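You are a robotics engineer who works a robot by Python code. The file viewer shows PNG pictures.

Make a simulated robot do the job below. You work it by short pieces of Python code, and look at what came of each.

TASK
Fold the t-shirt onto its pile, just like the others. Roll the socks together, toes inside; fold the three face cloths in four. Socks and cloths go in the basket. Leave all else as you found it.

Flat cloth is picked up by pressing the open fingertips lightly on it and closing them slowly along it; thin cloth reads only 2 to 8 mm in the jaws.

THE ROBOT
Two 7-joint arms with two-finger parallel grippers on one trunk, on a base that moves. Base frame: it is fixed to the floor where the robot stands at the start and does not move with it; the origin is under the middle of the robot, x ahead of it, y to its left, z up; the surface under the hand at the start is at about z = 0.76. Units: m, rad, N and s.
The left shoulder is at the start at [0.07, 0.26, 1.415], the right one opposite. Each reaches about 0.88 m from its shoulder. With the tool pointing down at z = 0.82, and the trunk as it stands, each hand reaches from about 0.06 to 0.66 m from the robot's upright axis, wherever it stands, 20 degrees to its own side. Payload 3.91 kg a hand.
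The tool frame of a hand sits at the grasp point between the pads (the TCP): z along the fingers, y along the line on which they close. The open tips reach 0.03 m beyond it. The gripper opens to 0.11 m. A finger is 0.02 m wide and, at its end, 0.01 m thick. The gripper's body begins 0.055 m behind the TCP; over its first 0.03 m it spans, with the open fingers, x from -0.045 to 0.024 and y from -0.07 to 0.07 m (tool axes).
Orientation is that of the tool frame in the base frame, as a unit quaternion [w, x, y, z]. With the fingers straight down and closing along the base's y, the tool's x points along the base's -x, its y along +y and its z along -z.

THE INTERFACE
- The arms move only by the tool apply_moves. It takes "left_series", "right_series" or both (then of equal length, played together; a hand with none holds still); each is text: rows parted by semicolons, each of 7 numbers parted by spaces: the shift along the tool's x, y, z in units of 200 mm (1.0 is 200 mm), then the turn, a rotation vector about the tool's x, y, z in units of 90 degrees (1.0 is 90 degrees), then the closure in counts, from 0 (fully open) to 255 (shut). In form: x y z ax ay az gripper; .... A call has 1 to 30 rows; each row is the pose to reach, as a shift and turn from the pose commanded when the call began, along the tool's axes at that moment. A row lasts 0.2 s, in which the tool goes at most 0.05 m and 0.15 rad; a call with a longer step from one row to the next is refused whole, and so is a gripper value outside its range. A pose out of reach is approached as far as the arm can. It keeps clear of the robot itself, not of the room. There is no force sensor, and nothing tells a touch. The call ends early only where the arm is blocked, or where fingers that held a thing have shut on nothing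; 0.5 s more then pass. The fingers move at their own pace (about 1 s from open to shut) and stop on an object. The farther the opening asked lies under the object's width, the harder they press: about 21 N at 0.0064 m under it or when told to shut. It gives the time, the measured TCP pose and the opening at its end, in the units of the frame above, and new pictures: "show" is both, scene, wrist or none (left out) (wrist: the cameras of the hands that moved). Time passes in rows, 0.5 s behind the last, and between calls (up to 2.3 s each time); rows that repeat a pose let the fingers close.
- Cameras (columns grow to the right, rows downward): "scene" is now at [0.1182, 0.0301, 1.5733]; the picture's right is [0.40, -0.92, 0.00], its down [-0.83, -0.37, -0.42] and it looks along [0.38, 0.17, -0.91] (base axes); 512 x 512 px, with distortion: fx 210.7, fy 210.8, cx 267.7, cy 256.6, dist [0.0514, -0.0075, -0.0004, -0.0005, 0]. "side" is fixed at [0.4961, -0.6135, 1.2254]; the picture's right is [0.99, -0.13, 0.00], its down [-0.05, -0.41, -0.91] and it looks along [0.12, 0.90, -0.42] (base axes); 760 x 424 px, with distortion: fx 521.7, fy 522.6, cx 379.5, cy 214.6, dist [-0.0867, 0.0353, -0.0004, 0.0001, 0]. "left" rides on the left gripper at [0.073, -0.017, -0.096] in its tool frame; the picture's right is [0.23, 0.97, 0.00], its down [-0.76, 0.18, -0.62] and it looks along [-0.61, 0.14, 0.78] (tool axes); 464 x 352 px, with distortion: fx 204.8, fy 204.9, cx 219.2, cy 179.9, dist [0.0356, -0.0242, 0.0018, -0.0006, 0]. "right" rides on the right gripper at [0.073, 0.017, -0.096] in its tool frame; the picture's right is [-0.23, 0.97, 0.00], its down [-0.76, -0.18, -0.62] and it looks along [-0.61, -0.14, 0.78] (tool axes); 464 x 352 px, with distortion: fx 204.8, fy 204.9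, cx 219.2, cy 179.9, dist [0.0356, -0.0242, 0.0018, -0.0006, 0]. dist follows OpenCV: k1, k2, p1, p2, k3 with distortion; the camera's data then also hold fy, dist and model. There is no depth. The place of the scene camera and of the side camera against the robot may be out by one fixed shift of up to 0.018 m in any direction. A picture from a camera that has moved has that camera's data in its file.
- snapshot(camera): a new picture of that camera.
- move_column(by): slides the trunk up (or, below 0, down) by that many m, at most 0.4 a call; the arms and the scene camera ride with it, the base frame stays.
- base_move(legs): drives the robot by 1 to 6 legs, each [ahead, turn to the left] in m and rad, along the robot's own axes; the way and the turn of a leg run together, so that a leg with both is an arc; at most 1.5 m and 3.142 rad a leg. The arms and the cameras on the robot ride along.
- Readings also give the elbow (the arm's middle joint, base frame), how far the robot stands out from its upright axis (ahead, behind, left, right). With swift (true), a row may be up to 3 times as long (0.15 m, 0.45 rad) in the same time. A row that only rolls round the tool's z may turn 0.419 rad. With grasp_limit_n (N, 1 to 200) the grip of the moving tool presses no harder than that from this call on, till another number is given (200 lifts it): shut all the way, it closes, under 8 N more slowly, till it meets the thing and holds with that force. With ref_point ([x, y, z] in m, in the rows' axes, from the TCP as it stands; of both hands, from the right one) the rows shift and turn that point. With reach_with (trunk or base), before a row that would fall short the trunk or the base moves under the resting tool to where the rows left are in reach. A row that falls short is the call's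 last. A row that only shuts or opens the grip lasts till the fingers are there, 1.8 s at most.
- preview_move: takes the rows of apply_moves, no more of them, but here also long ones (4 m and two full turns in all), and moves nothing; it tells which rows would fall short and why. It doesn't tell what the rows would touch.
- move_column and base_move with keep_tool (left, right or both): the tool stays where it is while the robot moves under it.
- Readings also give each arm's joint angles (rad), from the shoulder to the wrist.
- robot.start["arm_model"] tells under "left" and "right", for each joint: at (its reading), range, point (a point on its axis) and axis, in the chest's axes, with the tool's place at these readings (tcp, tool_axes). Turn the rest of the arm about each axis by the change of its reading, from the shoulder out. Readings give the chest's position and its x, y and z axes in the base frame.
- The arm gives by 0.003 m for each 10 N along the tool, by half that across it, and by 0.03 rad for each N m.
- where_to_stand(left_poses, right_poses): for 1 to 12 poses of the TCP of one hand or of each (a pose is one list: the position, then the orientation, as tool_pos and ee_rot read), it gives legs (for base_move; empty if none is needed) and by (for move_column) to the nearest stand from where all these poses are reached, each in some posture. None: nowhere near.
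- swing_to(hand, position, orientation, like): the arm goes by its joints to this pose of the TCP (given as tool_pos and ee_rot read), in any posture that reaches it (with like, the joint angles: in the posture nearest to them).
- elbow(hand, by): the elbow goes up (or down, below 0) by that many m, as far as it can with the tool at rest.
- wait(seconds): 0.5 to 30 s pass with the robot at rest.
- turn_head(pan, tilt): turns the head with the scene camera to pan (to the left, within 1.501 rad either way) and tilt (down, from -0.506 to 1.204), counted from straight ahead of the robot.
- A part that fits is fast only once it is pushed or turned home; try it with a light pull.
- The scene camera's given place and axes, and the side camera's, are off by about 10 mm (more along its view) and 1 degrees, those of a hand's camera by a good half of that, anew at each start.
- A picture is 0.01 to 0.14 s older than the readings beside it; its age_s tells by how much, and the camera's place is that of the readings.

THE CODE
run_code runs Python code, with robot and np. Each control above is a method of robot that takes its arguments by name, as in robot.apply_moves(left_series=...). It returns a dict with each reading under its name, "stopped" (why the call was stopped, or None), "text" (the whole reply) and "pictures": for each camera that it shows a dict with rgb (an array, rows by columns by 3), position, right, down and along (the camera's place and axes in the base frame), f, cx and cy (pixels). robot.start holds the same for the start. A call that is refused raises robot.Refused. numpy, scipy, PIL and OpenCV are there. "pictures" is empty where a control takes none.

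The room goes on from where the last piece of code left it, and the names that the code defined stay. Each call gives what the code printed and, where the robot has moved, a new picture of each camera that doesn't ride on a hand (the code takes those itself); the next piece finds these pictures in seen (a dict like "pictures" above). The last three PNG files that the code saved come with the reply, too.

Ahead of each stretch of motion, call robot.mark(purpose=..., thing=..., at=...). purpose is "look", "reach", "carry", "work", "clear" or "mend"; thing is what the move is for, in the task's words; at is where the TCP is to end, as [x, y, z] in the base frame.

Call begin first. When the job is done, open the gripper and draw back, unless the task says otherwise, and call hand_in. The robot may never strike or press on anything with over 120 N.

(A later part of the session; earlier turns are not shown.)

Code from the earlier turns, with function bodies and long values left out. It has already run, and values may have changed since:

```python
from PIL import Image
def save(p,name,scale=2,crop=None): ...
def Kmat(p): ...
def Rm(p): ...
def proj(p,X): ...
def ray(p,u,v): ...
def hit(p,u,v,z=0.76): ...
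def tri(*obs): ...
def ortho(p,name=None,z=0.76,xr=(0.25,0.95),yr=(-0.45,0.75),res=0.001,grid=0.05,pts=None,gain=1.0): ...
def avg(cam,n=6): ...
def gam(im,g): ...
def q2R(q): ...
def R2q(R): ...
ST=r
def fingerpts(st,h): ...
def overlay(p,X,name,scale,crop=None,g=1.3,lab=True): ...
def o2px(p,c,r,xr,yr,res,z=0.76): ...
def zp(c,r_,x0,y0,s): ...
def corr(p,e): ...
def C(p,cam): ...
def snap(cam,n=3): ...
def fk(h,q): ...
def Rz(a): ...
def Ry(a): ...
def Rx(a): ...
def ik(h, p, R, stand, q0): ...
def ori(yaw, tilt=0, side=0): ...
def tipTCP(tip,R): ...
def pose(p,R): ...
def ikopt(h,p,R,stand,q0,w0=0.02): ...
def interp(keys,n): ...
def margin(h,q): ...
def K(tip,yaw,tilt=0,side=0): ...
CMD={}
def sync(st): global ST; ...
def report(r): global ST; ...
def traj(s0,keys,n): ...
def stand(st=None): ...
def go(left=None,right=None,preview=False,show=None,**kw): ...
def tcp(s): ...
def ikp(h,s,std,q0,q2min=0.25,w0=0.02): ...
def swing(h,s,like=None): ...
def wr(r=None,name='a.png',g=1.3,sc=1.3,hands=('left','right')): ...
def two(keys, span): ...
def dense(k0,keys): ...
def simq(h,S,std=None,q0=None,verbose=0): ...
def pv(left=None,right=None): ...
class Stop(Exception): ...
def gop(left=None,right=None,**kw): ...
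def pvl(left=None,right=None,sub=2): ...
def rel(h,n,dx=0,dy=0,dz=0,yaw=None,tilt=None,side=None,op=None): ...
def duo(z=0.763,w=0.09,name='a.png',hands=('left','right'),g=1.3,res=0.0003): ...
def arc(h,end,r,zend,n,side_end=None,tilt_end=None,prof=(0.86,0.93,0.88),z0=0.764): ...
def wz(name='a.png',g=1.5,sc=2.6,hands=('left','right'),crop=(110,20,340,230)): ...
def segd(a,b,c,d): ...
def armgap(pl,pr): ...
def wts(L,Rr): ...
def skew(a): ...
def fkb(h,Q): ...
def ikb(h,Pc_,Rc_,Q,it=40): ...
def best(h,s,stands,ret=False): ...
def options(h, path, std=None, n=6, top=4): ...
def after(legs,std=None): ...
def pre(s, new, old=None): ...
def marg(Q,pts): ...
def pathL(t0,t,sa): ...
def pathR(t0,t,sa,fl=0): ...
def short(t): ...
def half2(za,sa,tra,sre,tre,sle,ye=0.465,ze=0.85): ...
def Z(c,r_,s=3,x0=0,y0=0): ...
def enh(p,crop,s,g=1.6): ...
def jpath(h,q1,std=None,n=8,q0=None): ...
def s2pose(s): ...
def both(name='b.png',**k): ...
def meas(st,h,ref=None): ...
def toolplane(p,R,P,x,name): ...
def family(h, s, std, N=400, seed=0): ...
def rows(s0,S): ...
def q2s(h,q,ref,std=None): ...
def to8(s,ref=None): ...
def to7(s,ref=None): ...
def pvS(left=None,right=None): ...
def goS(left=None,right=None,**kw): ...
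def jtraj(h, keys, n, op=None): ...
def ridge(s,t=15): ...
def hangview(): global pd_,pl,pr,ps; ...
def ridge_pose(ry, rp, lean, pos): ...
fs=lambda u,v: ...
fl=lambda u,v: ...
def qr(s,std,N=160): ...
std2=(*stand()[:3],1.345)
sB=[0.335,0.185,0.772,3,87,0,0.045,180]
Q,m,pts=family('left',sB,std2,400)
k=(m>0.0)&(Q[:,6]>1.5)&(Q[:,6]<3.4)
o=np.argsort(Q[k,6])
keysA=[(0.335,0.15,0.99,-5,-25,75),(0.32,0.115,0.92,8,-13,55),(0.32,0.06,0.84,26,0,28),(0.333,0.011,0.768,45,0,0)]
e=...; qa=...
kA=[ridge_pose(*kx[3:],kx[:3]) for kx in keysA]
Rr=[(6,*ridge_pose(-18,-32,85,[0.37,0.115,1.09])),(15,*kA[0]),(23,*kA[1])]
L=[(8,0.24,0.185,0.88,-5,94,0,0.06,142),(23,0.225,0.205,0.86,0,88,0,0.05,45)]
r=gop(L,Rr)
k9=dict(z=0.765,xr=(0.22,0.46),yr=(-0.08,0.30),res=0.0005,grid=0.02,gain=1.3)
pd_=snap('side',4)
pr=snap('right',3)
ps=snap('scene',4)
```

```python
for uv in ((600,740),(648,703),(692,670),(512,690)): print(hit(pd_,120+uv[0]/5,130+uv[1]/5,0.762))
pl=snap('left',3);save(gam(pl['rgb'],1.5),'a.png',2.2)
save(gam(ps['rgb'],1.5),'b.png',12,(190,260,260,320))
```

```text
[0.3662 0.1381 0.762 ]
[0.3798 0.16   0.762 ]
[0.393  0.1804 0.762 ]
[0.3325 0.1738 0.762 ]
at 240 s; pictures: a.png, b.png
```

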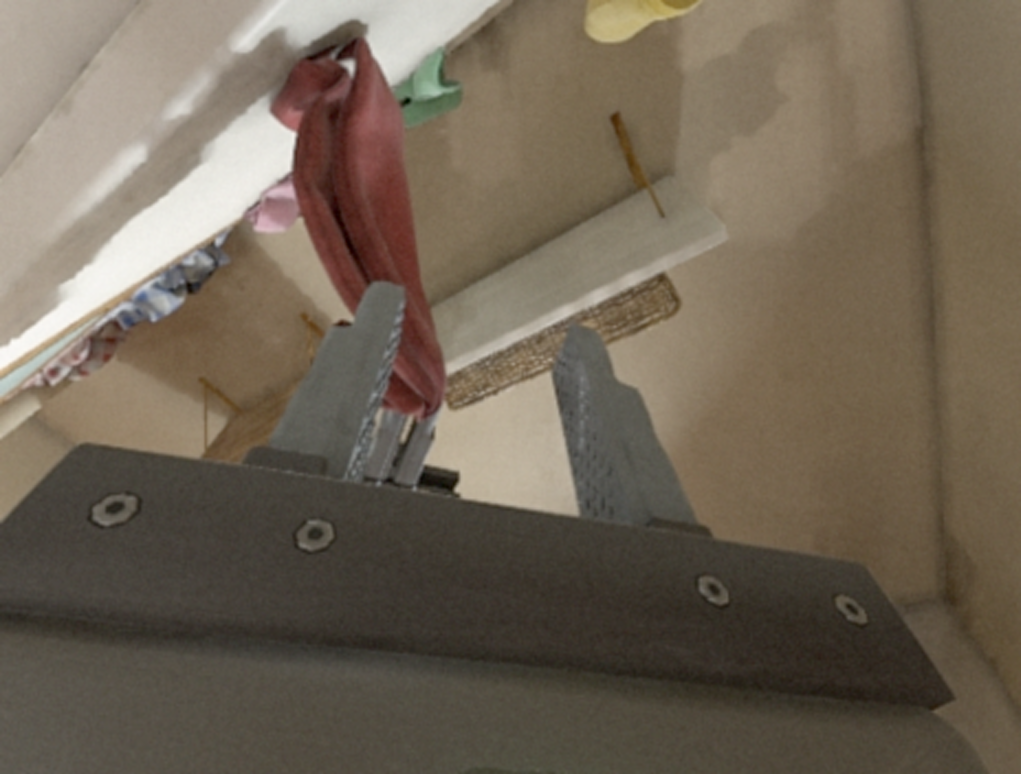

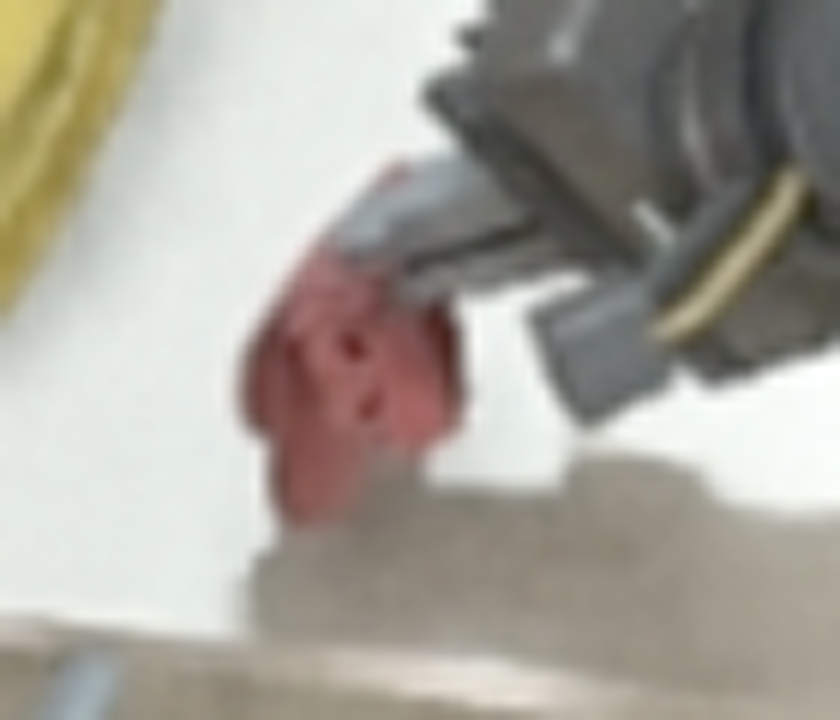

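```python
keysA=[(0.312,0.065,0.895,20,-6,42),(0.322,0.015,0.84,33,0,24),(0.338,-0.02,0.785,44,0,6),(0.34,-0.026,0.770,46,0,0)]
kA=[ridge_pose(*kx[3:],kx[:3]) for kx in keysA]
Rr=[(7,*kA[0]),(13,*kA[1]),(20,*kA[2]),(23,*kA[3])]
L=[(23,0.225,0.19,0.84,-3,88,0,0.05,-80)]
print(np.round(kA,2));print(pv(L,Rr));simq('right',traj(CMD['right'],Rr,23),verbose=6);simq('left',traj(CMD['left'],L,23),verbose=6);
r=gop(L,Rr)
def sockview():
    global pd_,pr,ps,pl
    pd_=snap('side',4);pr=snap('right',3);ps=snap('scene',4);pl=snap('left',3)
    Image.fromarray(np.vstack([np.hstack([ortho(pr,**k9),ortho(pl,**k9)]),np.hstack([ortho(ps,**k9),ortho(pd_,**k9)])])).save('a.png')
    save(gam(pd_['rgb'],1.4),'b.png',5,(120,200,320,400))
sockview()
```

```text
[[ 0.31  0.06  0.9  94.24 42.19  0.    0.   82.27]
 [ 0.32  0.01  0.84 89.62 28.06  0.    0.   59.83]
 [ 0.34 -0.02  0.78 65.31 16.13  0.    0.   22.1 ]
 [ 0.34 -0.03  0.77 46.   15.    0.    0.    0.  ]]
every row is in reach
r 6 [ 0.6   0.13 -0.47  1.58 -1.42 -0.66  2.3 ] 0.0 elb [ 0.21 -0.3   1.  ] wr [ 0.32 -0.08  1.06]
r 12 [ 0.67  0.24 -0.69  1.56 -1.45 -0.7   2.13] 0.0 elb [ 0.24 -0.33  1.02] wr [ 0.32 -0.09  1.04]
r 18 [ 0.71  0.24 -0.84  1.46 -1.43 -0.84  1.91] 0.0 elb [ 0.25 -0.33  1.02] wr [ 0.32 -0.08  1.01]
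r 23 [ 0.72  0.23 -0.95  1.41 -1.37 -0.97  1.81] 0.0 elb [ 0.25 -0.32  1.02] wr [ 0.3  -0.07  0.98]
l 6 [ 0.1   0.64 -1.19  1.76  0.81 -0.02  0.18] 0.0 elb [-0.23  0.34  0.97] wr [0.01 0.2  0.86]
l 12 [ 0.04  0.61 -1.08  1.74  0.72  0.03  0.89] 0.0 elb [-0.24  0.33  0.97] wr [0.01 0.2  0.86]
l 18 [-0.01  0.58 -0.98  1.73  0.62  0.07  1.55] 0.0 elb [-0.25  0.32  0.96] wr [0.01 0.2  0.85]
l 23 [-0.04  0.56 -0.94  1.72  0.58  0.08  1.82] 0.0 elb [-0.25  0.31  0.96] wr [0.01 0.2  0.85]
t 245.4 stopped: None base [-0.1809, -0.1294, 0.35] chest z 1.2926
  left tip [  0.2239   0.1902   0.8414  -3.2264  88.0523   0.       0.0505 -80.1228] err mm [-1.1  0.2  1.4] q [-0.02  0.56 -0.95  1.72  0.58  0.08  1.83] elb [-0.254, 0.311, 0.958]
  right tip [ 0.3364 -0.0231  0.7734 47.0213 15.2216  0.      0.0045  1.0793] err mm [-3.6  2.9  3.4] q [ 0.87  0.28 -1.25  1.46 -1.26 -0.79  1.97] elb [0.279, -0.322, 1.062]
at 245 s; pictures: scene, side, a.png, b.png
```

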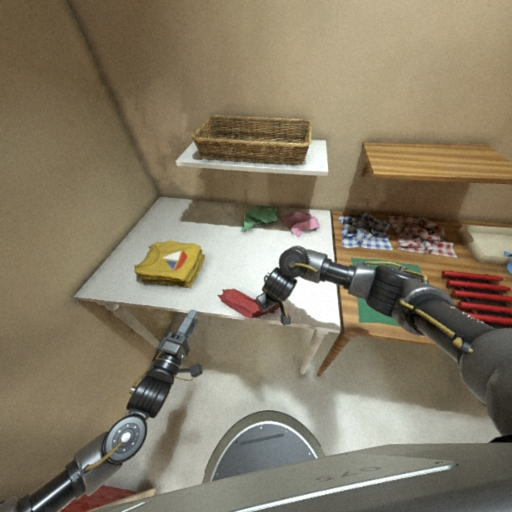

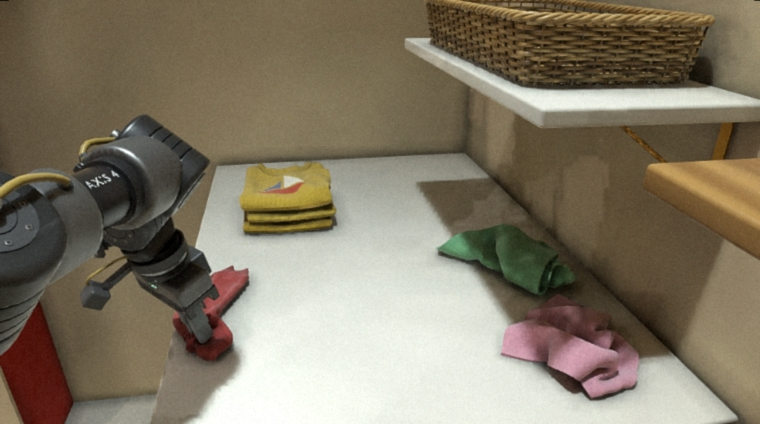

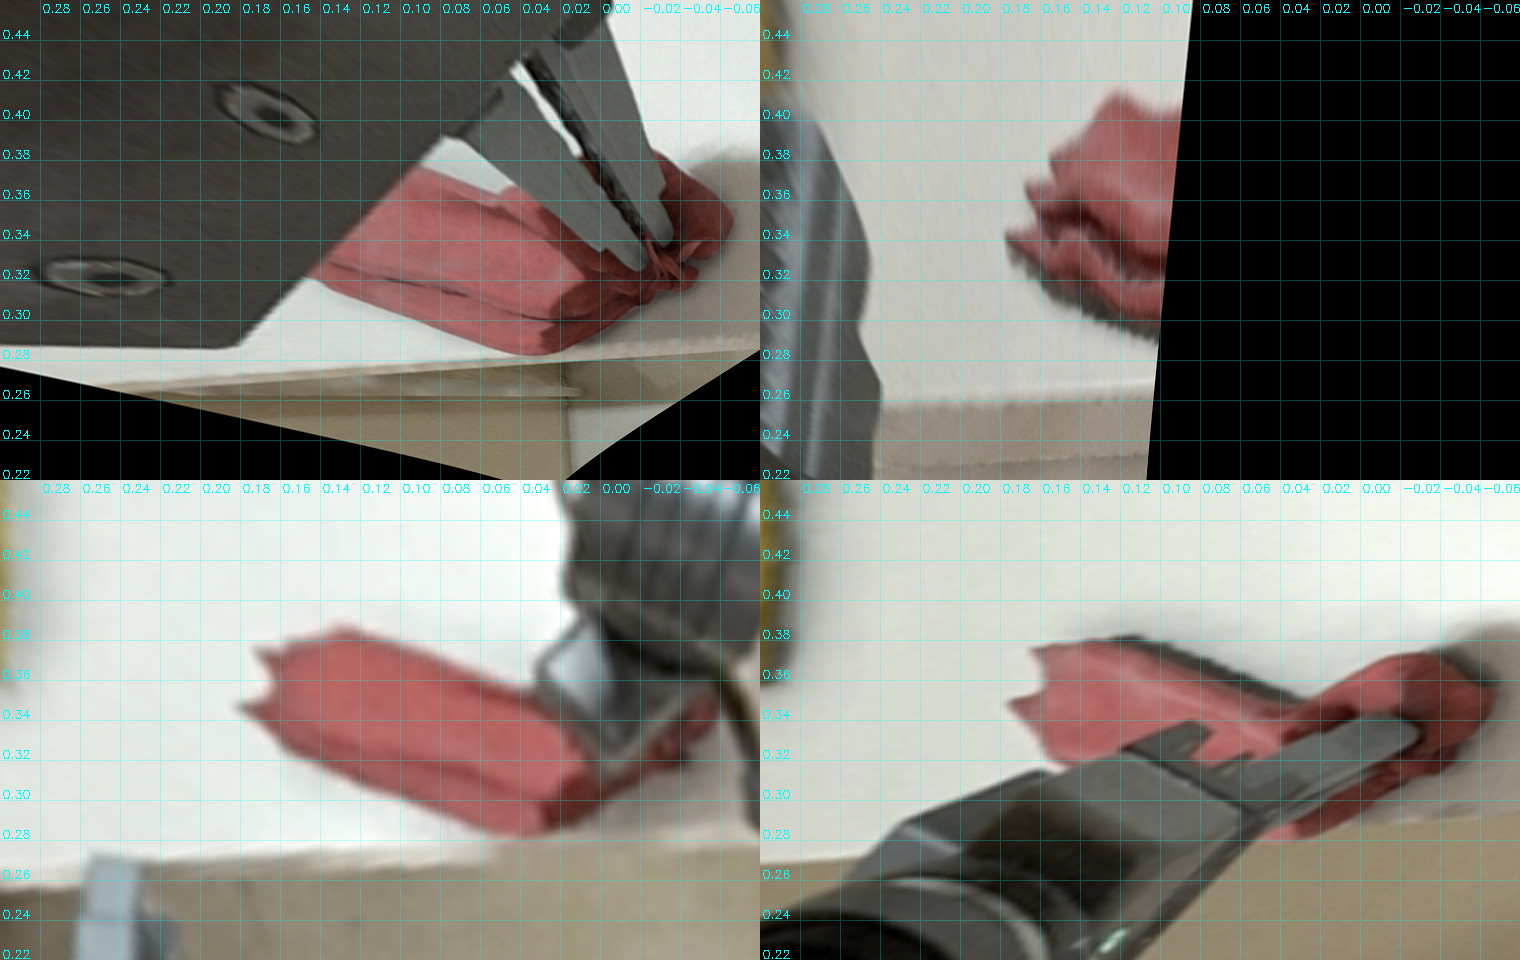

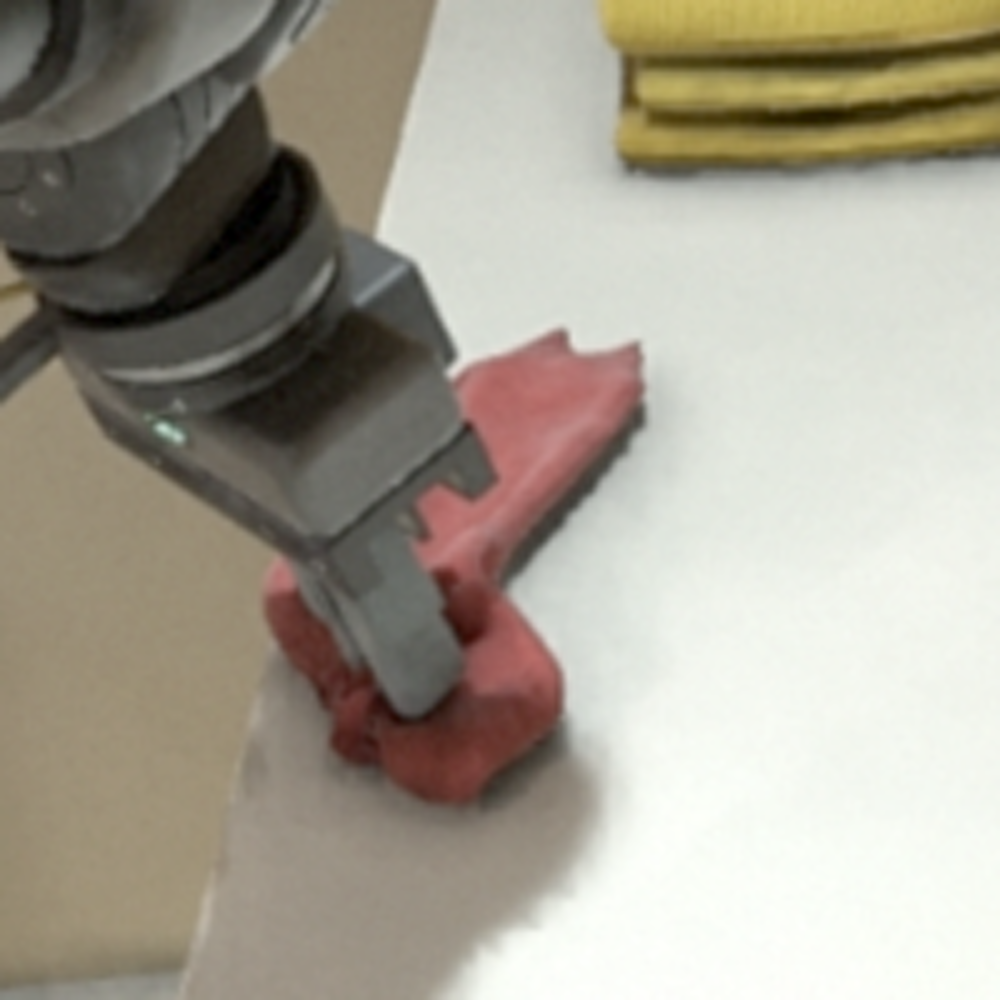

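```python
Rr=[(3,0.341,-0.024,0.779,49,15,0,0,0),(12,0.35,-0.002,0.781,68,15,0,0,0)]
L=[(12,0.232,0.19,0.83,0,88,0,0.05,-145)]
print(pv(L,Rr));simq('right',traj(CMD['right'],Rr,12),verbose=6);simq('left',traj(CMD['left'],L,12),verbose=6);
r=gop(L,Rr)
sockview()
```

```text
every row is in reach
r 6 [ 0.91  0.28 -1.27  1.43 -1.24 -0.72  1.8 ] 0.0 elb [ 0.29 -0.32  1.07] wr [ 0.31 -0.06  0.99]
r 12 [ 0.95  0.26 -1.3   1.35 -1.19 -0.61  1.54] 0.0 elb [ 0.29 -0.31  1.08] wr [ 0.33 -0.05  0.99]
l 6 [-0.07  0.5  -0.85  1.69  0.52  0.1   2.37] 0.0 elb [-0.26  0.29  0.95] wr [0.01 0.2  0.84]
l 12 [-0.11  0.43 -0.75  1.68  0.45  0.12  2.86] 0.0 elb [-0.27  0.26  0.94] wr [0.01 0.19 0.84]
t 249.0 stopped: None base [-0.1809, -0.1294, 0.35] chest z 1.2929
  left tip [   0.2317    0.1902    0.8308    0.2011   88.0237    0.        0.0505 -144.8437] err mm [-0.3  0.2  0.8] q [-0.11  0.44 -0.75  1.68  0.46  0.12  2.86] elb [-0.266, 0.265, 0.941]
  right tip [ 0.3483 -0.0015  0.7813 67.9908 15.1331  0.      0.0044  0.3543] err mm [-1.7  0.5  0.3] q [ 0.94  0.27 -1.29  1.36 -1.2  -0.62  1.55] elb [0.291, -0.31, 1.082]
at 249 s; pictures: scene, side, a.png, b.png
```

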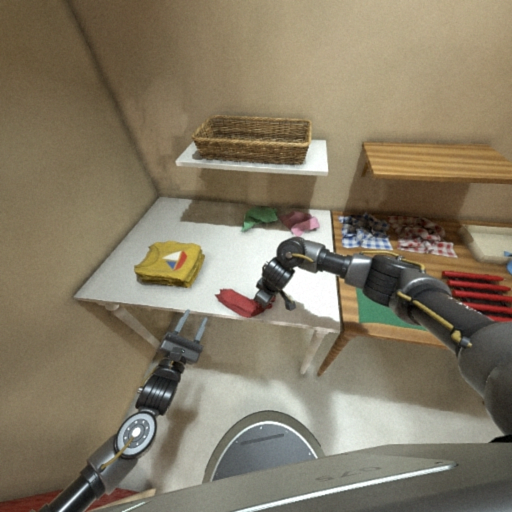

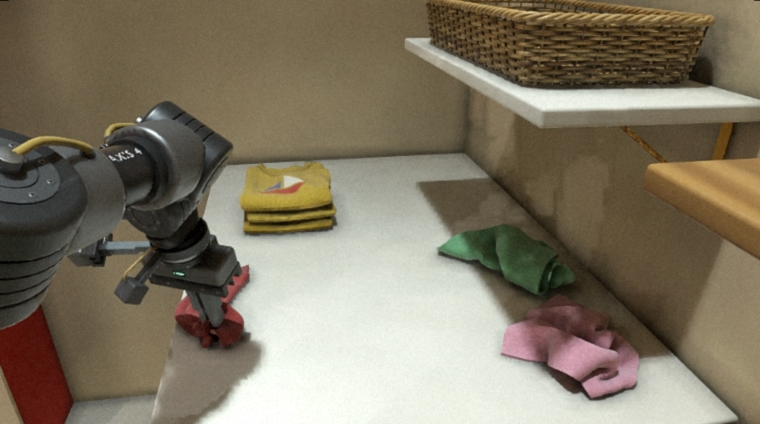

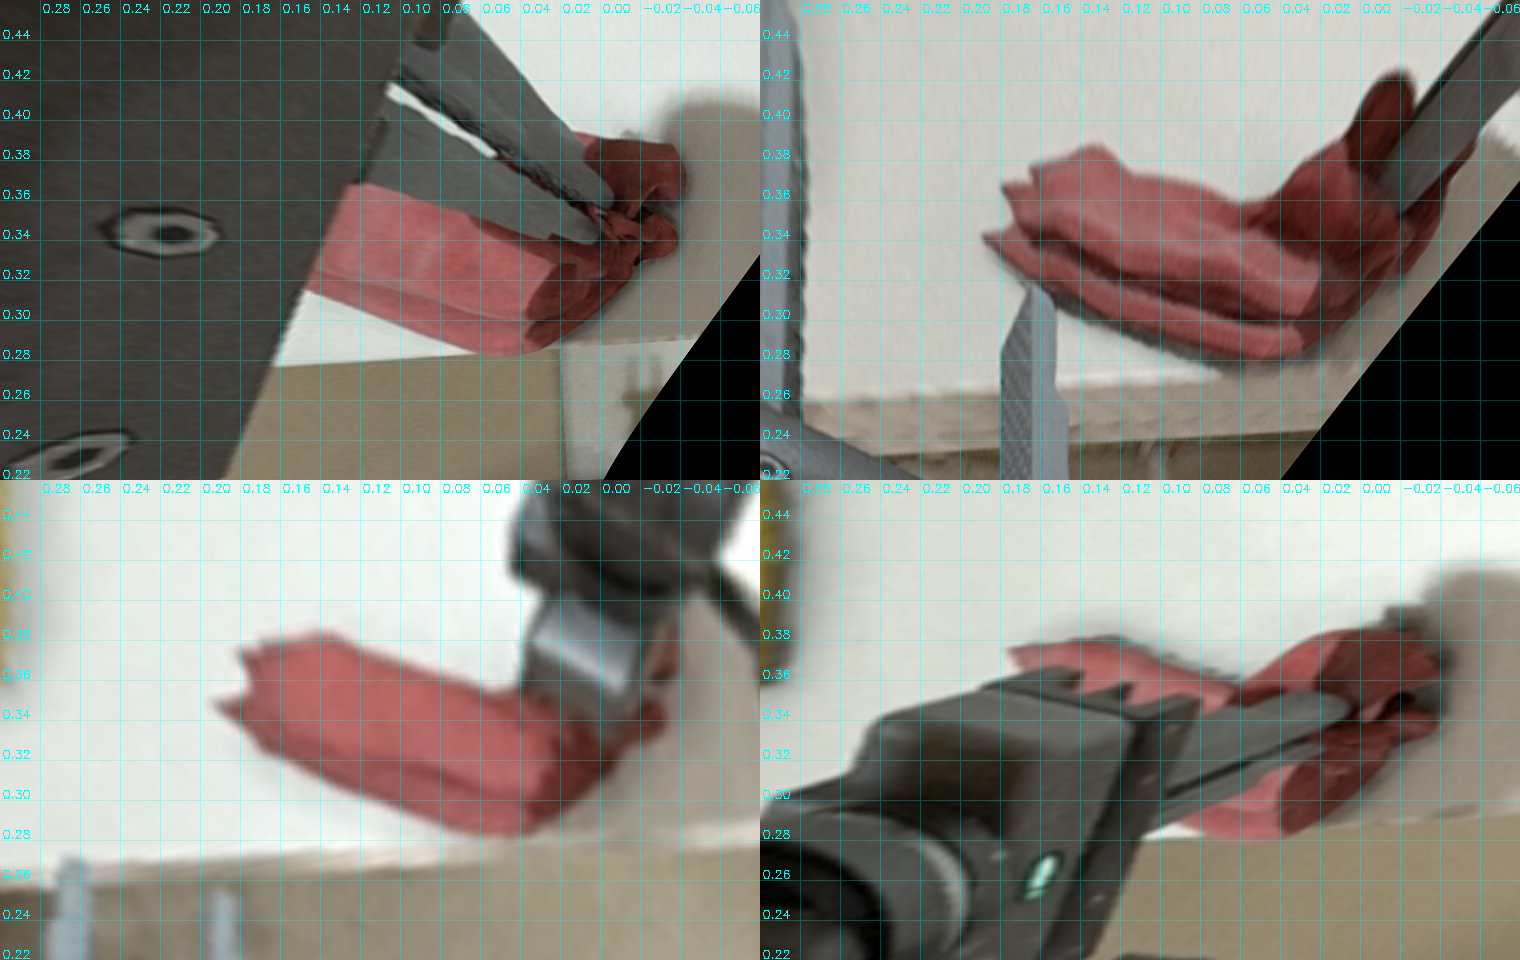

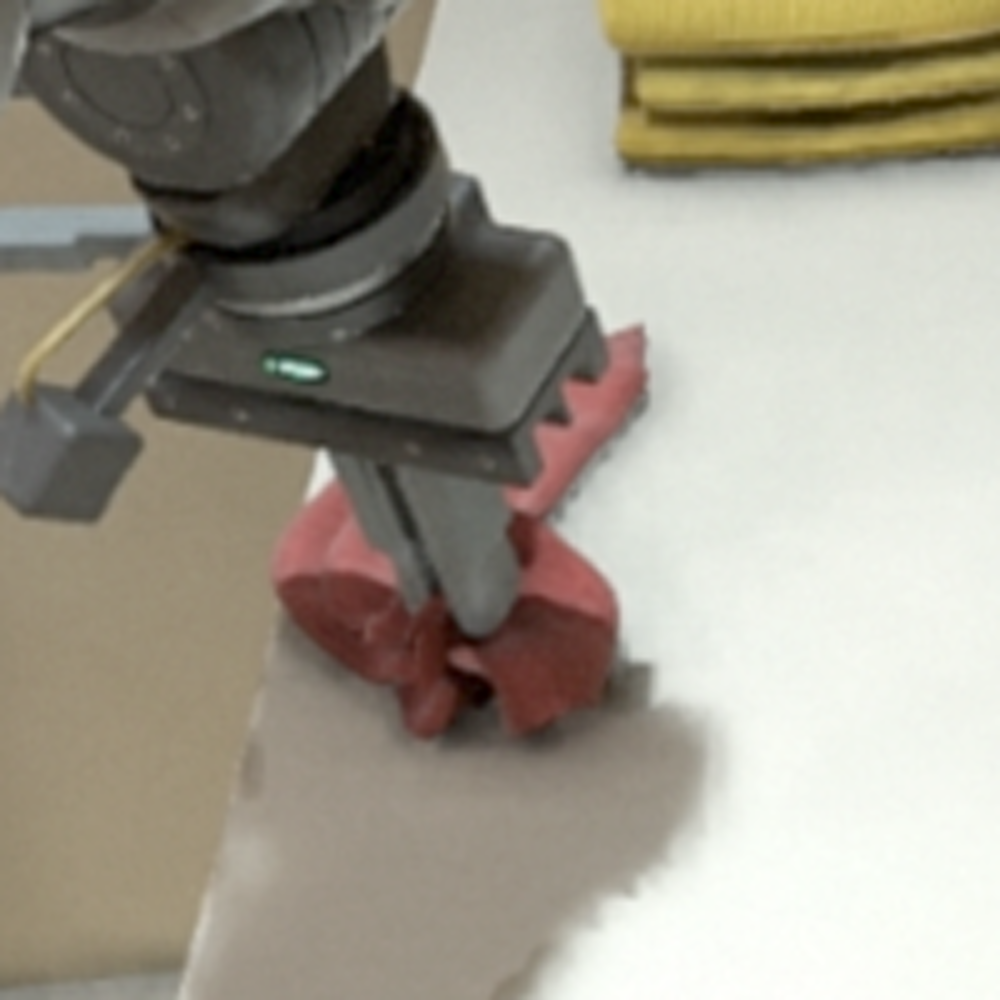

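```python
def qr2(s,std,N=200):
    Q,m,pts=family('left',s,std,N);k=(m>0.03)&(Q[:,6]>1.0)&(Q[:,6]<5.7)&(np.abs(Q[:,5])<1.2)
    return '%.2f-%.2f'%(Q[k,6].min(),Q[k,6].max()) if k.any() else 'none'
st0=stand()
for y in (0.155,0.175):
  for yaw in (3,-8):
    print(y,yaw,[(z,qr2([0.338,y,0.772,yaw,87,0,0.04,180],(*st0[:3],z))) for z in (1.29,1.32,1.35,1.37)])
for y in (0.08,0.03):
    print('later',y,[(z,qr2([0.34,y,0.79,0,88,0,0.04,180],(*st0[:3],z))) for z in (1.29,1.32,1.35,1.37)])
```

```text
0.155 3 [(1.29, '2.96-4.38'), (1.32, '2.91-4.54'), (1.35, '2.87-4.55'), (1.37, '2.69-4.01')]
0.155 -8 [(1.29, '2.79-4.51'), (1.32, '2.66-4.64'), (1.35, '2.03-4.58'), (1.37, '2.49-4.12')]
0.175 3 [(1.29, '2.92-4.42'), (1.32, '2.90-4.57'), (1.35, '2.74-4.92'), (1.37, '2.43-4.04')]
0.175 -8 [(1.29, '2.81-4.54'), (1.32, '2.56-4.67'), (1.35, '2.14-4.55'), (1.37, '2.56-4.11')]
later 0.08 [(1.29, '3.06-4.24'), (1.32, '3.01-4.39'), (1.35, '3.03-4.58'), (1.37, '3.09-4.13')]
later 0.03 [(1.29, '3.09-4.31'), (1.32, '3.18-4.35'), (1.35, '3.32-4.69'), (1.37, 'none')]
at 249 s; pictures: none, as the robot has not moved
```

```python
L=[(5,0.29,0.17,0.825,-4,80,0,0.045,-160),(10,0.346,0.14,0.80,-5,72,0,0.04,-174),(13,0.350,0.135,0.777,-5,72,0,0.04,-176),(14,0.349,0.135,0.7765,-5,72,0,0.04,-176),(20,0.304,0.14,0.7765,-3,74,0,0.04,-176)]
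print(pv(L,None));simq('left',traj(CMD['left'],L,20),verbose=3);
pl=snap('left',5);save(gam(pl['rgb'],1.5),'a.png',6,(190,70,370,200))
```

```text
every row is in reach
l 3 [-0.07  0.39 -0.68  1.68  0.3   0.    2.98] 0.0 elb [-0.24  0.26  0.94] wr [0.05 0.19 0.85]
l 6 [-0.08  0.18 -0.37  1.65 -0.06 -0.14  2.98] 0.0 elb [-0.22  0.19  0.92] wr [0.09 0.18 0.87]
l 9 [-0.02 -0.01 -0.21  1.55 -0.22 -0.27  2.98] 0.0 elb [-0.17  0.14  0.91] wr [0.13 0.16 0.87]
l 12 [ 0.01 -0.06 -0.18  1.44 -0.23 -0.21  2.98] 0.0 elb [-0.16  0.12  0.92] wr [0.14 0.15 0.85]
l 15 [-0.   -0.06 -0.18  1.43 -0.23 -0.19  2.98] 0.0 elb [-0.16  0.12  0.92] wr [0.14 0.15 0.84]
l 18 [-0.08 -0.05 -0.17  1.49 -0.22 -0.16  2.98] 0.0 elb [-0.19  0.12  0.91] wr [0.11 0.15 0.84]
l 20 [-0.11 -0.04 -0.16  1.52 -0.22 -0.14  2.98] 0.0 elb [-0.21  0.12  0.91] wr [0.09 0.15 0.84]
at 249 s; pictures: scene, side, a.png
```

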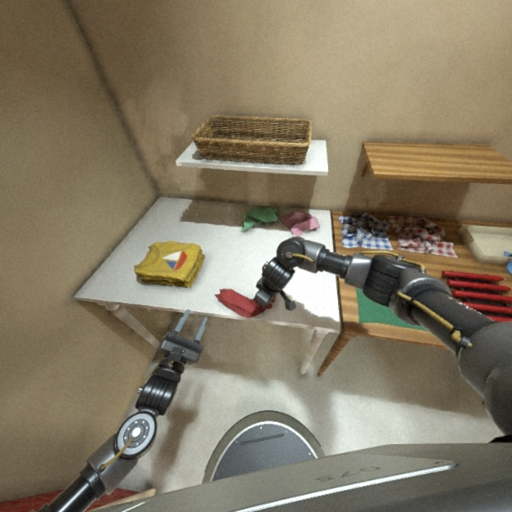

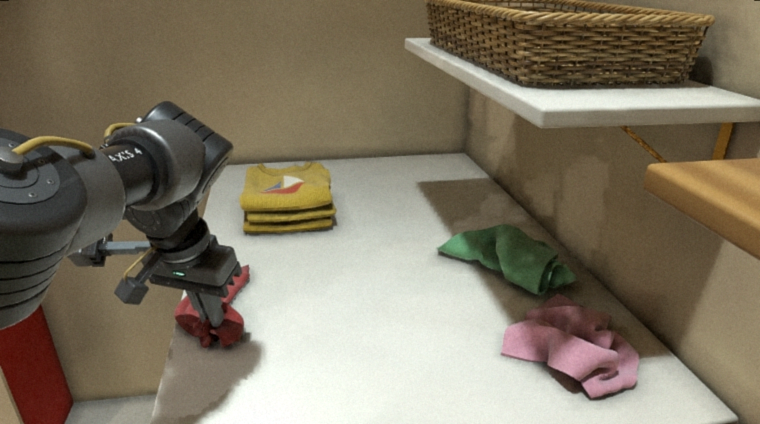

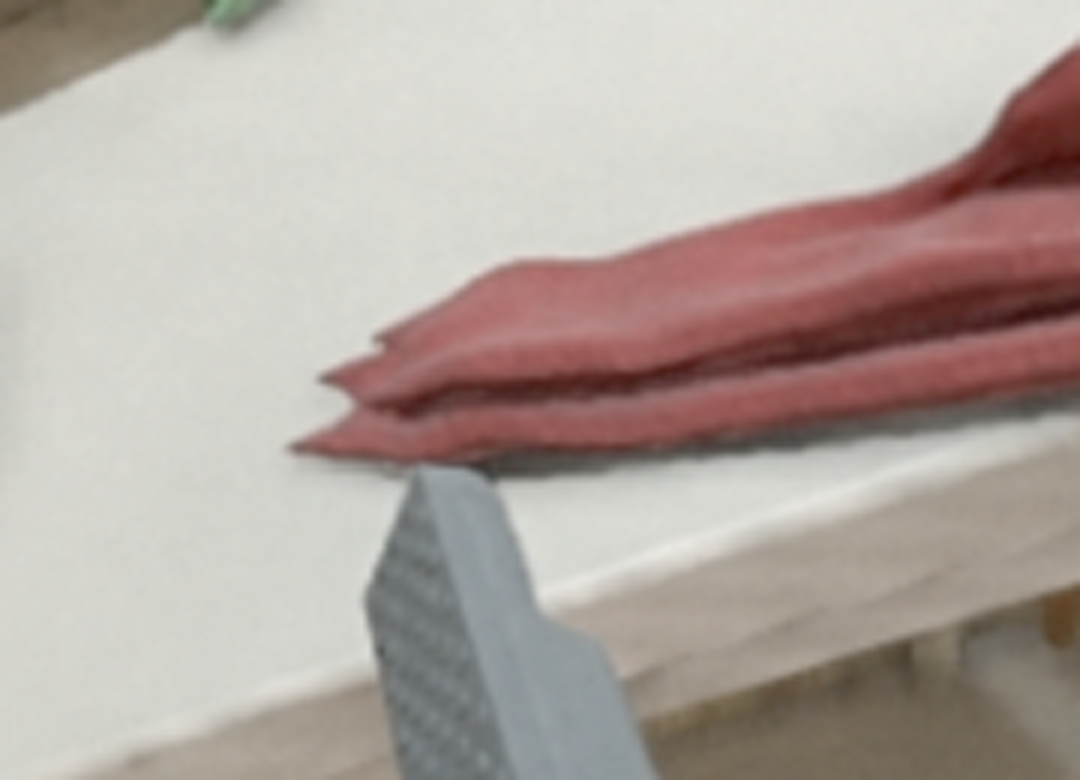

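```python
robot.mark(purpose='work',thing='socks',at=tcp([0.313,0.14,0.777,-3,74,0,0.04]))
L=[(5,0.29,0.17,0.825,-4,80,0,0.045,-160),(10,0.346,0.14,0.80,-5,72,0,0.04,-174),(13,0.350,0.135,0.777,-5,72,0,0.04,-176),(14,0.349,0.135,0.7765,-5,72,0,0.04,-176),(19,0.312,0.14,0.7765,-3,74,0,0.04,-176),(20,0.311,0.14,0.778,-3,74,0,0.04,-176),(24,0.318,0.155,0.805,-2,81,0,0.042,-178)]
r=gop(L,None)
sockview();save(gam(pl['rgb'],1.5),'c.png',4,(100,40,380,230))
```

```text
t 254.2 stopped: None base [-0.1809, -0.1294, 0.35] chest z 1.2927
  left tip [   0.3174    0.155     0.8055   -1.8551   80.7942    0.        0.0415 -177.7912] err mm [-0.6  0.   0.5] q [-0.1  -0.13  0.01  1.51 -0.38 -0.06  2.92] elb [-0.189, 0.09, 0.916]
  right tip [ 0.3485 -0.0012  0.7815 67.9908 15.1331  0.      0.0044  0.3543] err mm [-1.5  0.8  0.5] q [ 0.95  0.27 -1.29  1.36 -1.2  -0.62  1.55] elb [0.292, -0.31, 1.082]
at 254 s; pictures: scene, side, a.png, b.png, c.png
```

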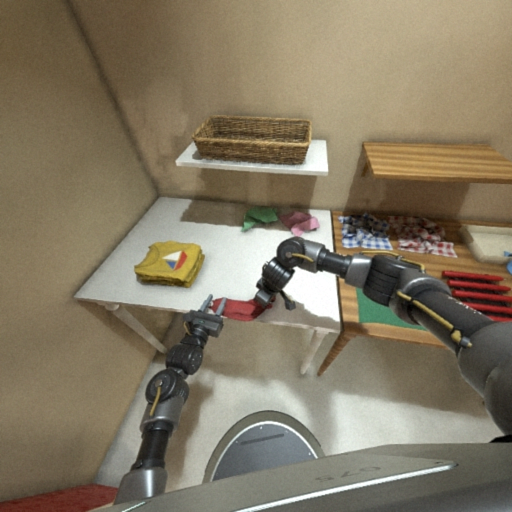

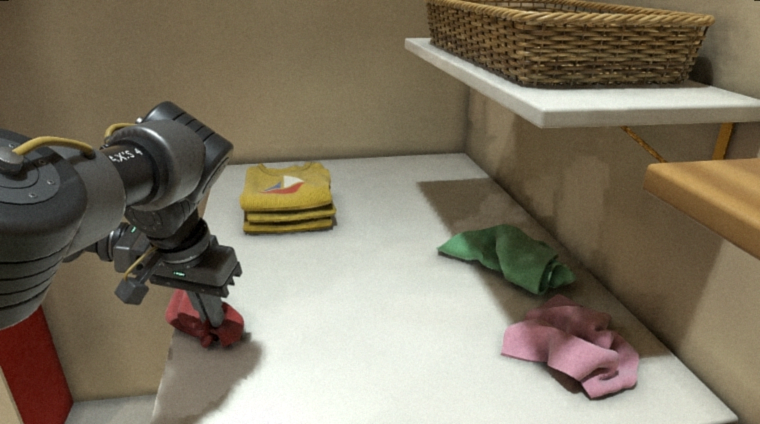

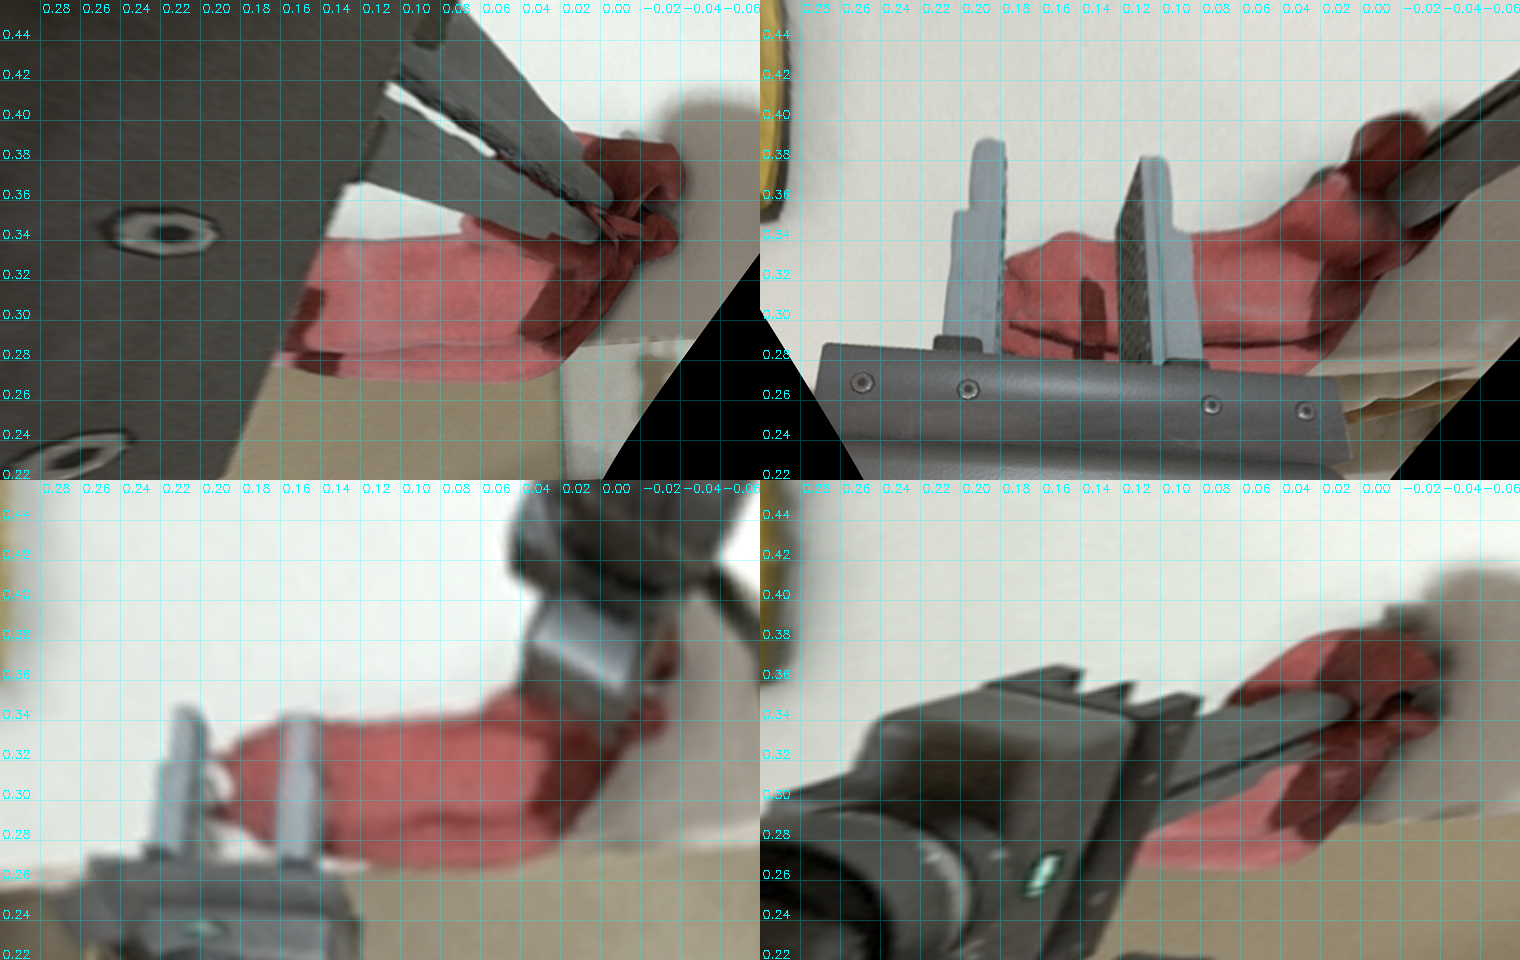

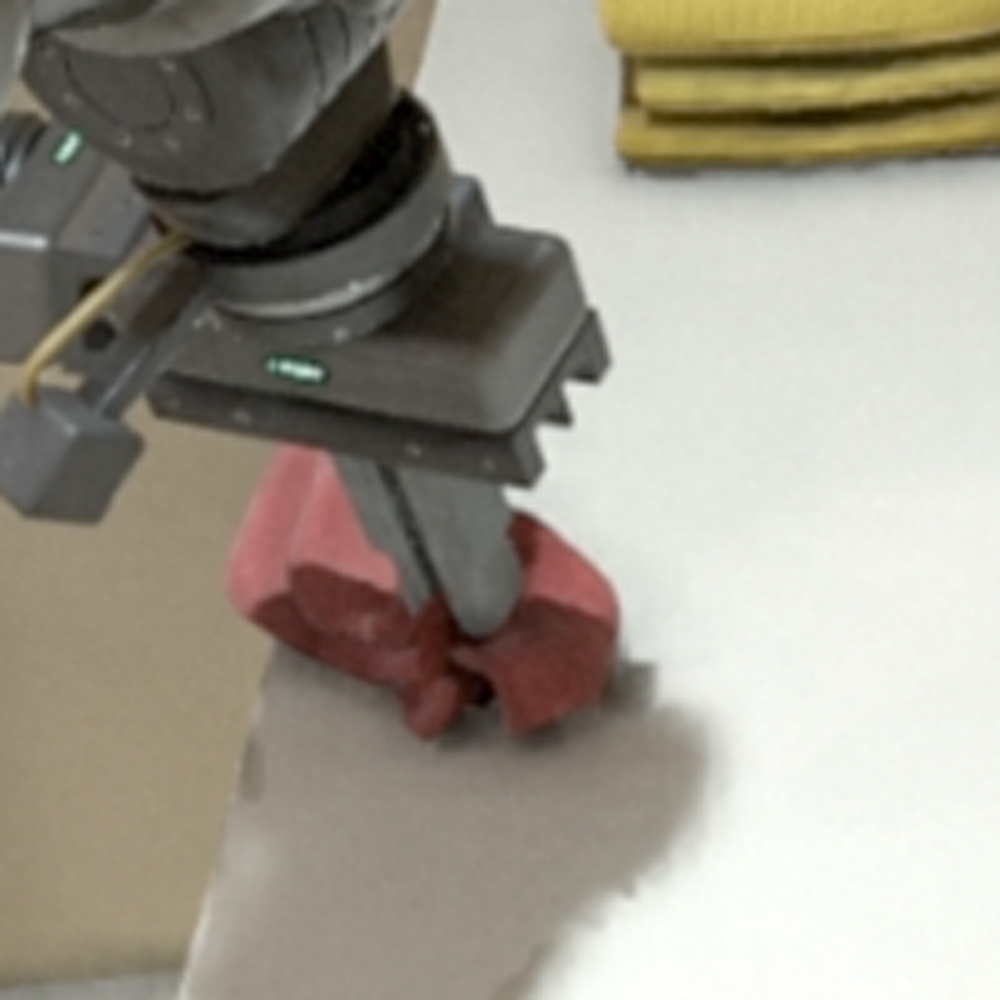

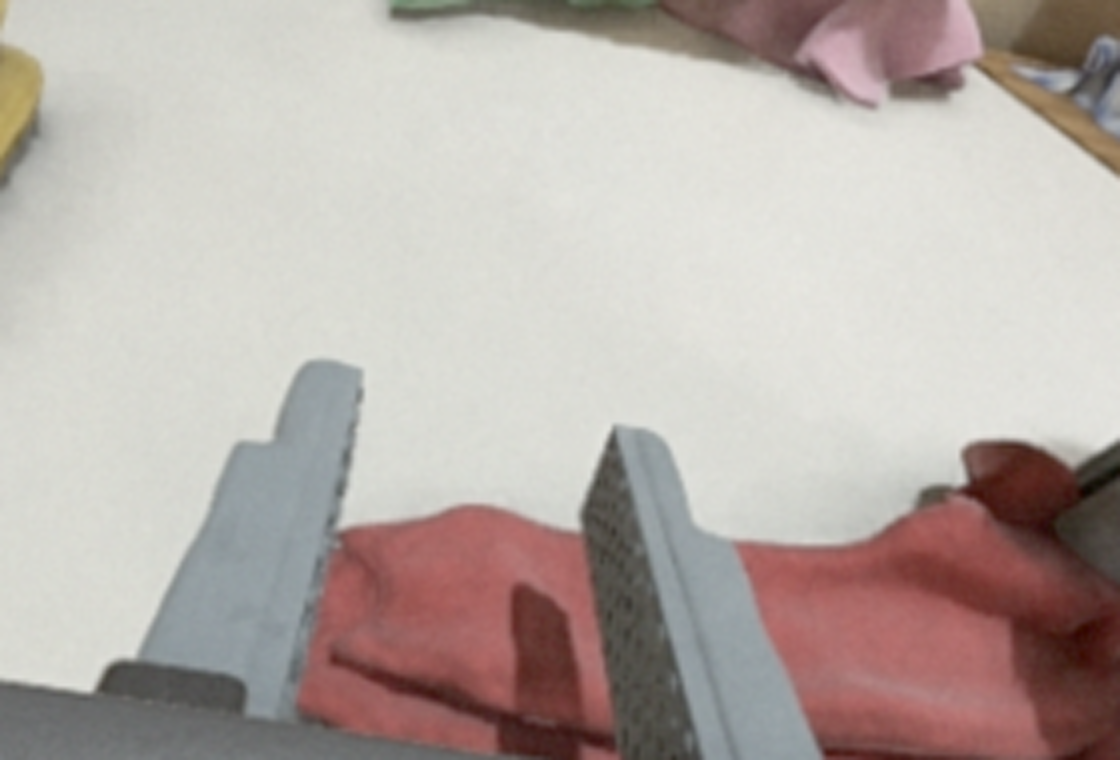

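```python
robot.mark(purpose='reach',thing='socks',at=tcp([0.334,0.142,0.771,-2,87,0,0.0]))
L=[(4,0.333,0.158,0.785,-2,86.5,0,0.04,-182),(7,0.334,0.158,0.7712,-2,87,0,0.04,-183),(8,0.334,0.158,0.7706,-2,87,0,0.04,-183),(15,0.334,0.1415,0.7708,-2,87,0,0.0,-183),(16,0.334,0.141,0.7712,-2,87,0,0.0,-183)]
print(pv(L,None));simq('left',traj(CMD['left'],L,16),verbose=4)
r=gop(L,None)
pl=snap('left',4);save(gam(pl['rgb'],1.5),'a.png',5,(140,80,360,230));save(gam(snap('scene',4)['rgb'],1.4),'b.png',9,(175,270,285,345))
```

```text
every row is in reach
l 4 [-0.02 -0.12  0.03  1.28 -0.41  0.18  2.94] 0.0 elb [-0.16  0.1   0.92] wr [0.11 0.17 0.8 ]
l 8 [ 0.   -0.12  0.03  1.19 -0.42  0.24  2.94] 0.0 elb [-0.15  0.11  0.92] wr [0.11 0.17 0.78]
l 12 [-0.   -0.13  0.02  1.2  -0.41  0.24  2.93] 0.0 elb [-0.16  0.1   0.92] wr [0.11 0.16 0.78]
l 16 [-0.01 -0.14  0.02  1.2  -0.4   0.24  2.92] 0.0 elb [-0.16  0.1   0.92] wr [0.11 0.15 0.78]
t 258.2 stopped: None base [-0.1809, -0.1294, 0.35] chest z 1.2924
  left tip [   0.3338    0.1415    0.7729   -2.0226   87.0524    0.        0.0058 -182.9709] err mm [-0.2  0.5  1.7] q [-0.01 -0.17  0.08  1.2  -0.46  0.22  2.87] elb [-0.153, 0.09, 0.919]
  right tip [ 0.3483 -0.0014  0.7816 67.9908 15.1331  0.      0.0044  0.3543] err mm [-1.7  0.6  0.6] q [ 0.95  0.27 -1.29  1.36 -1.2  -0.62  1.55] elb [0.292, -0.31, 1.081]
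at 258 s; pictures: scene, side, a.png, b.png
```

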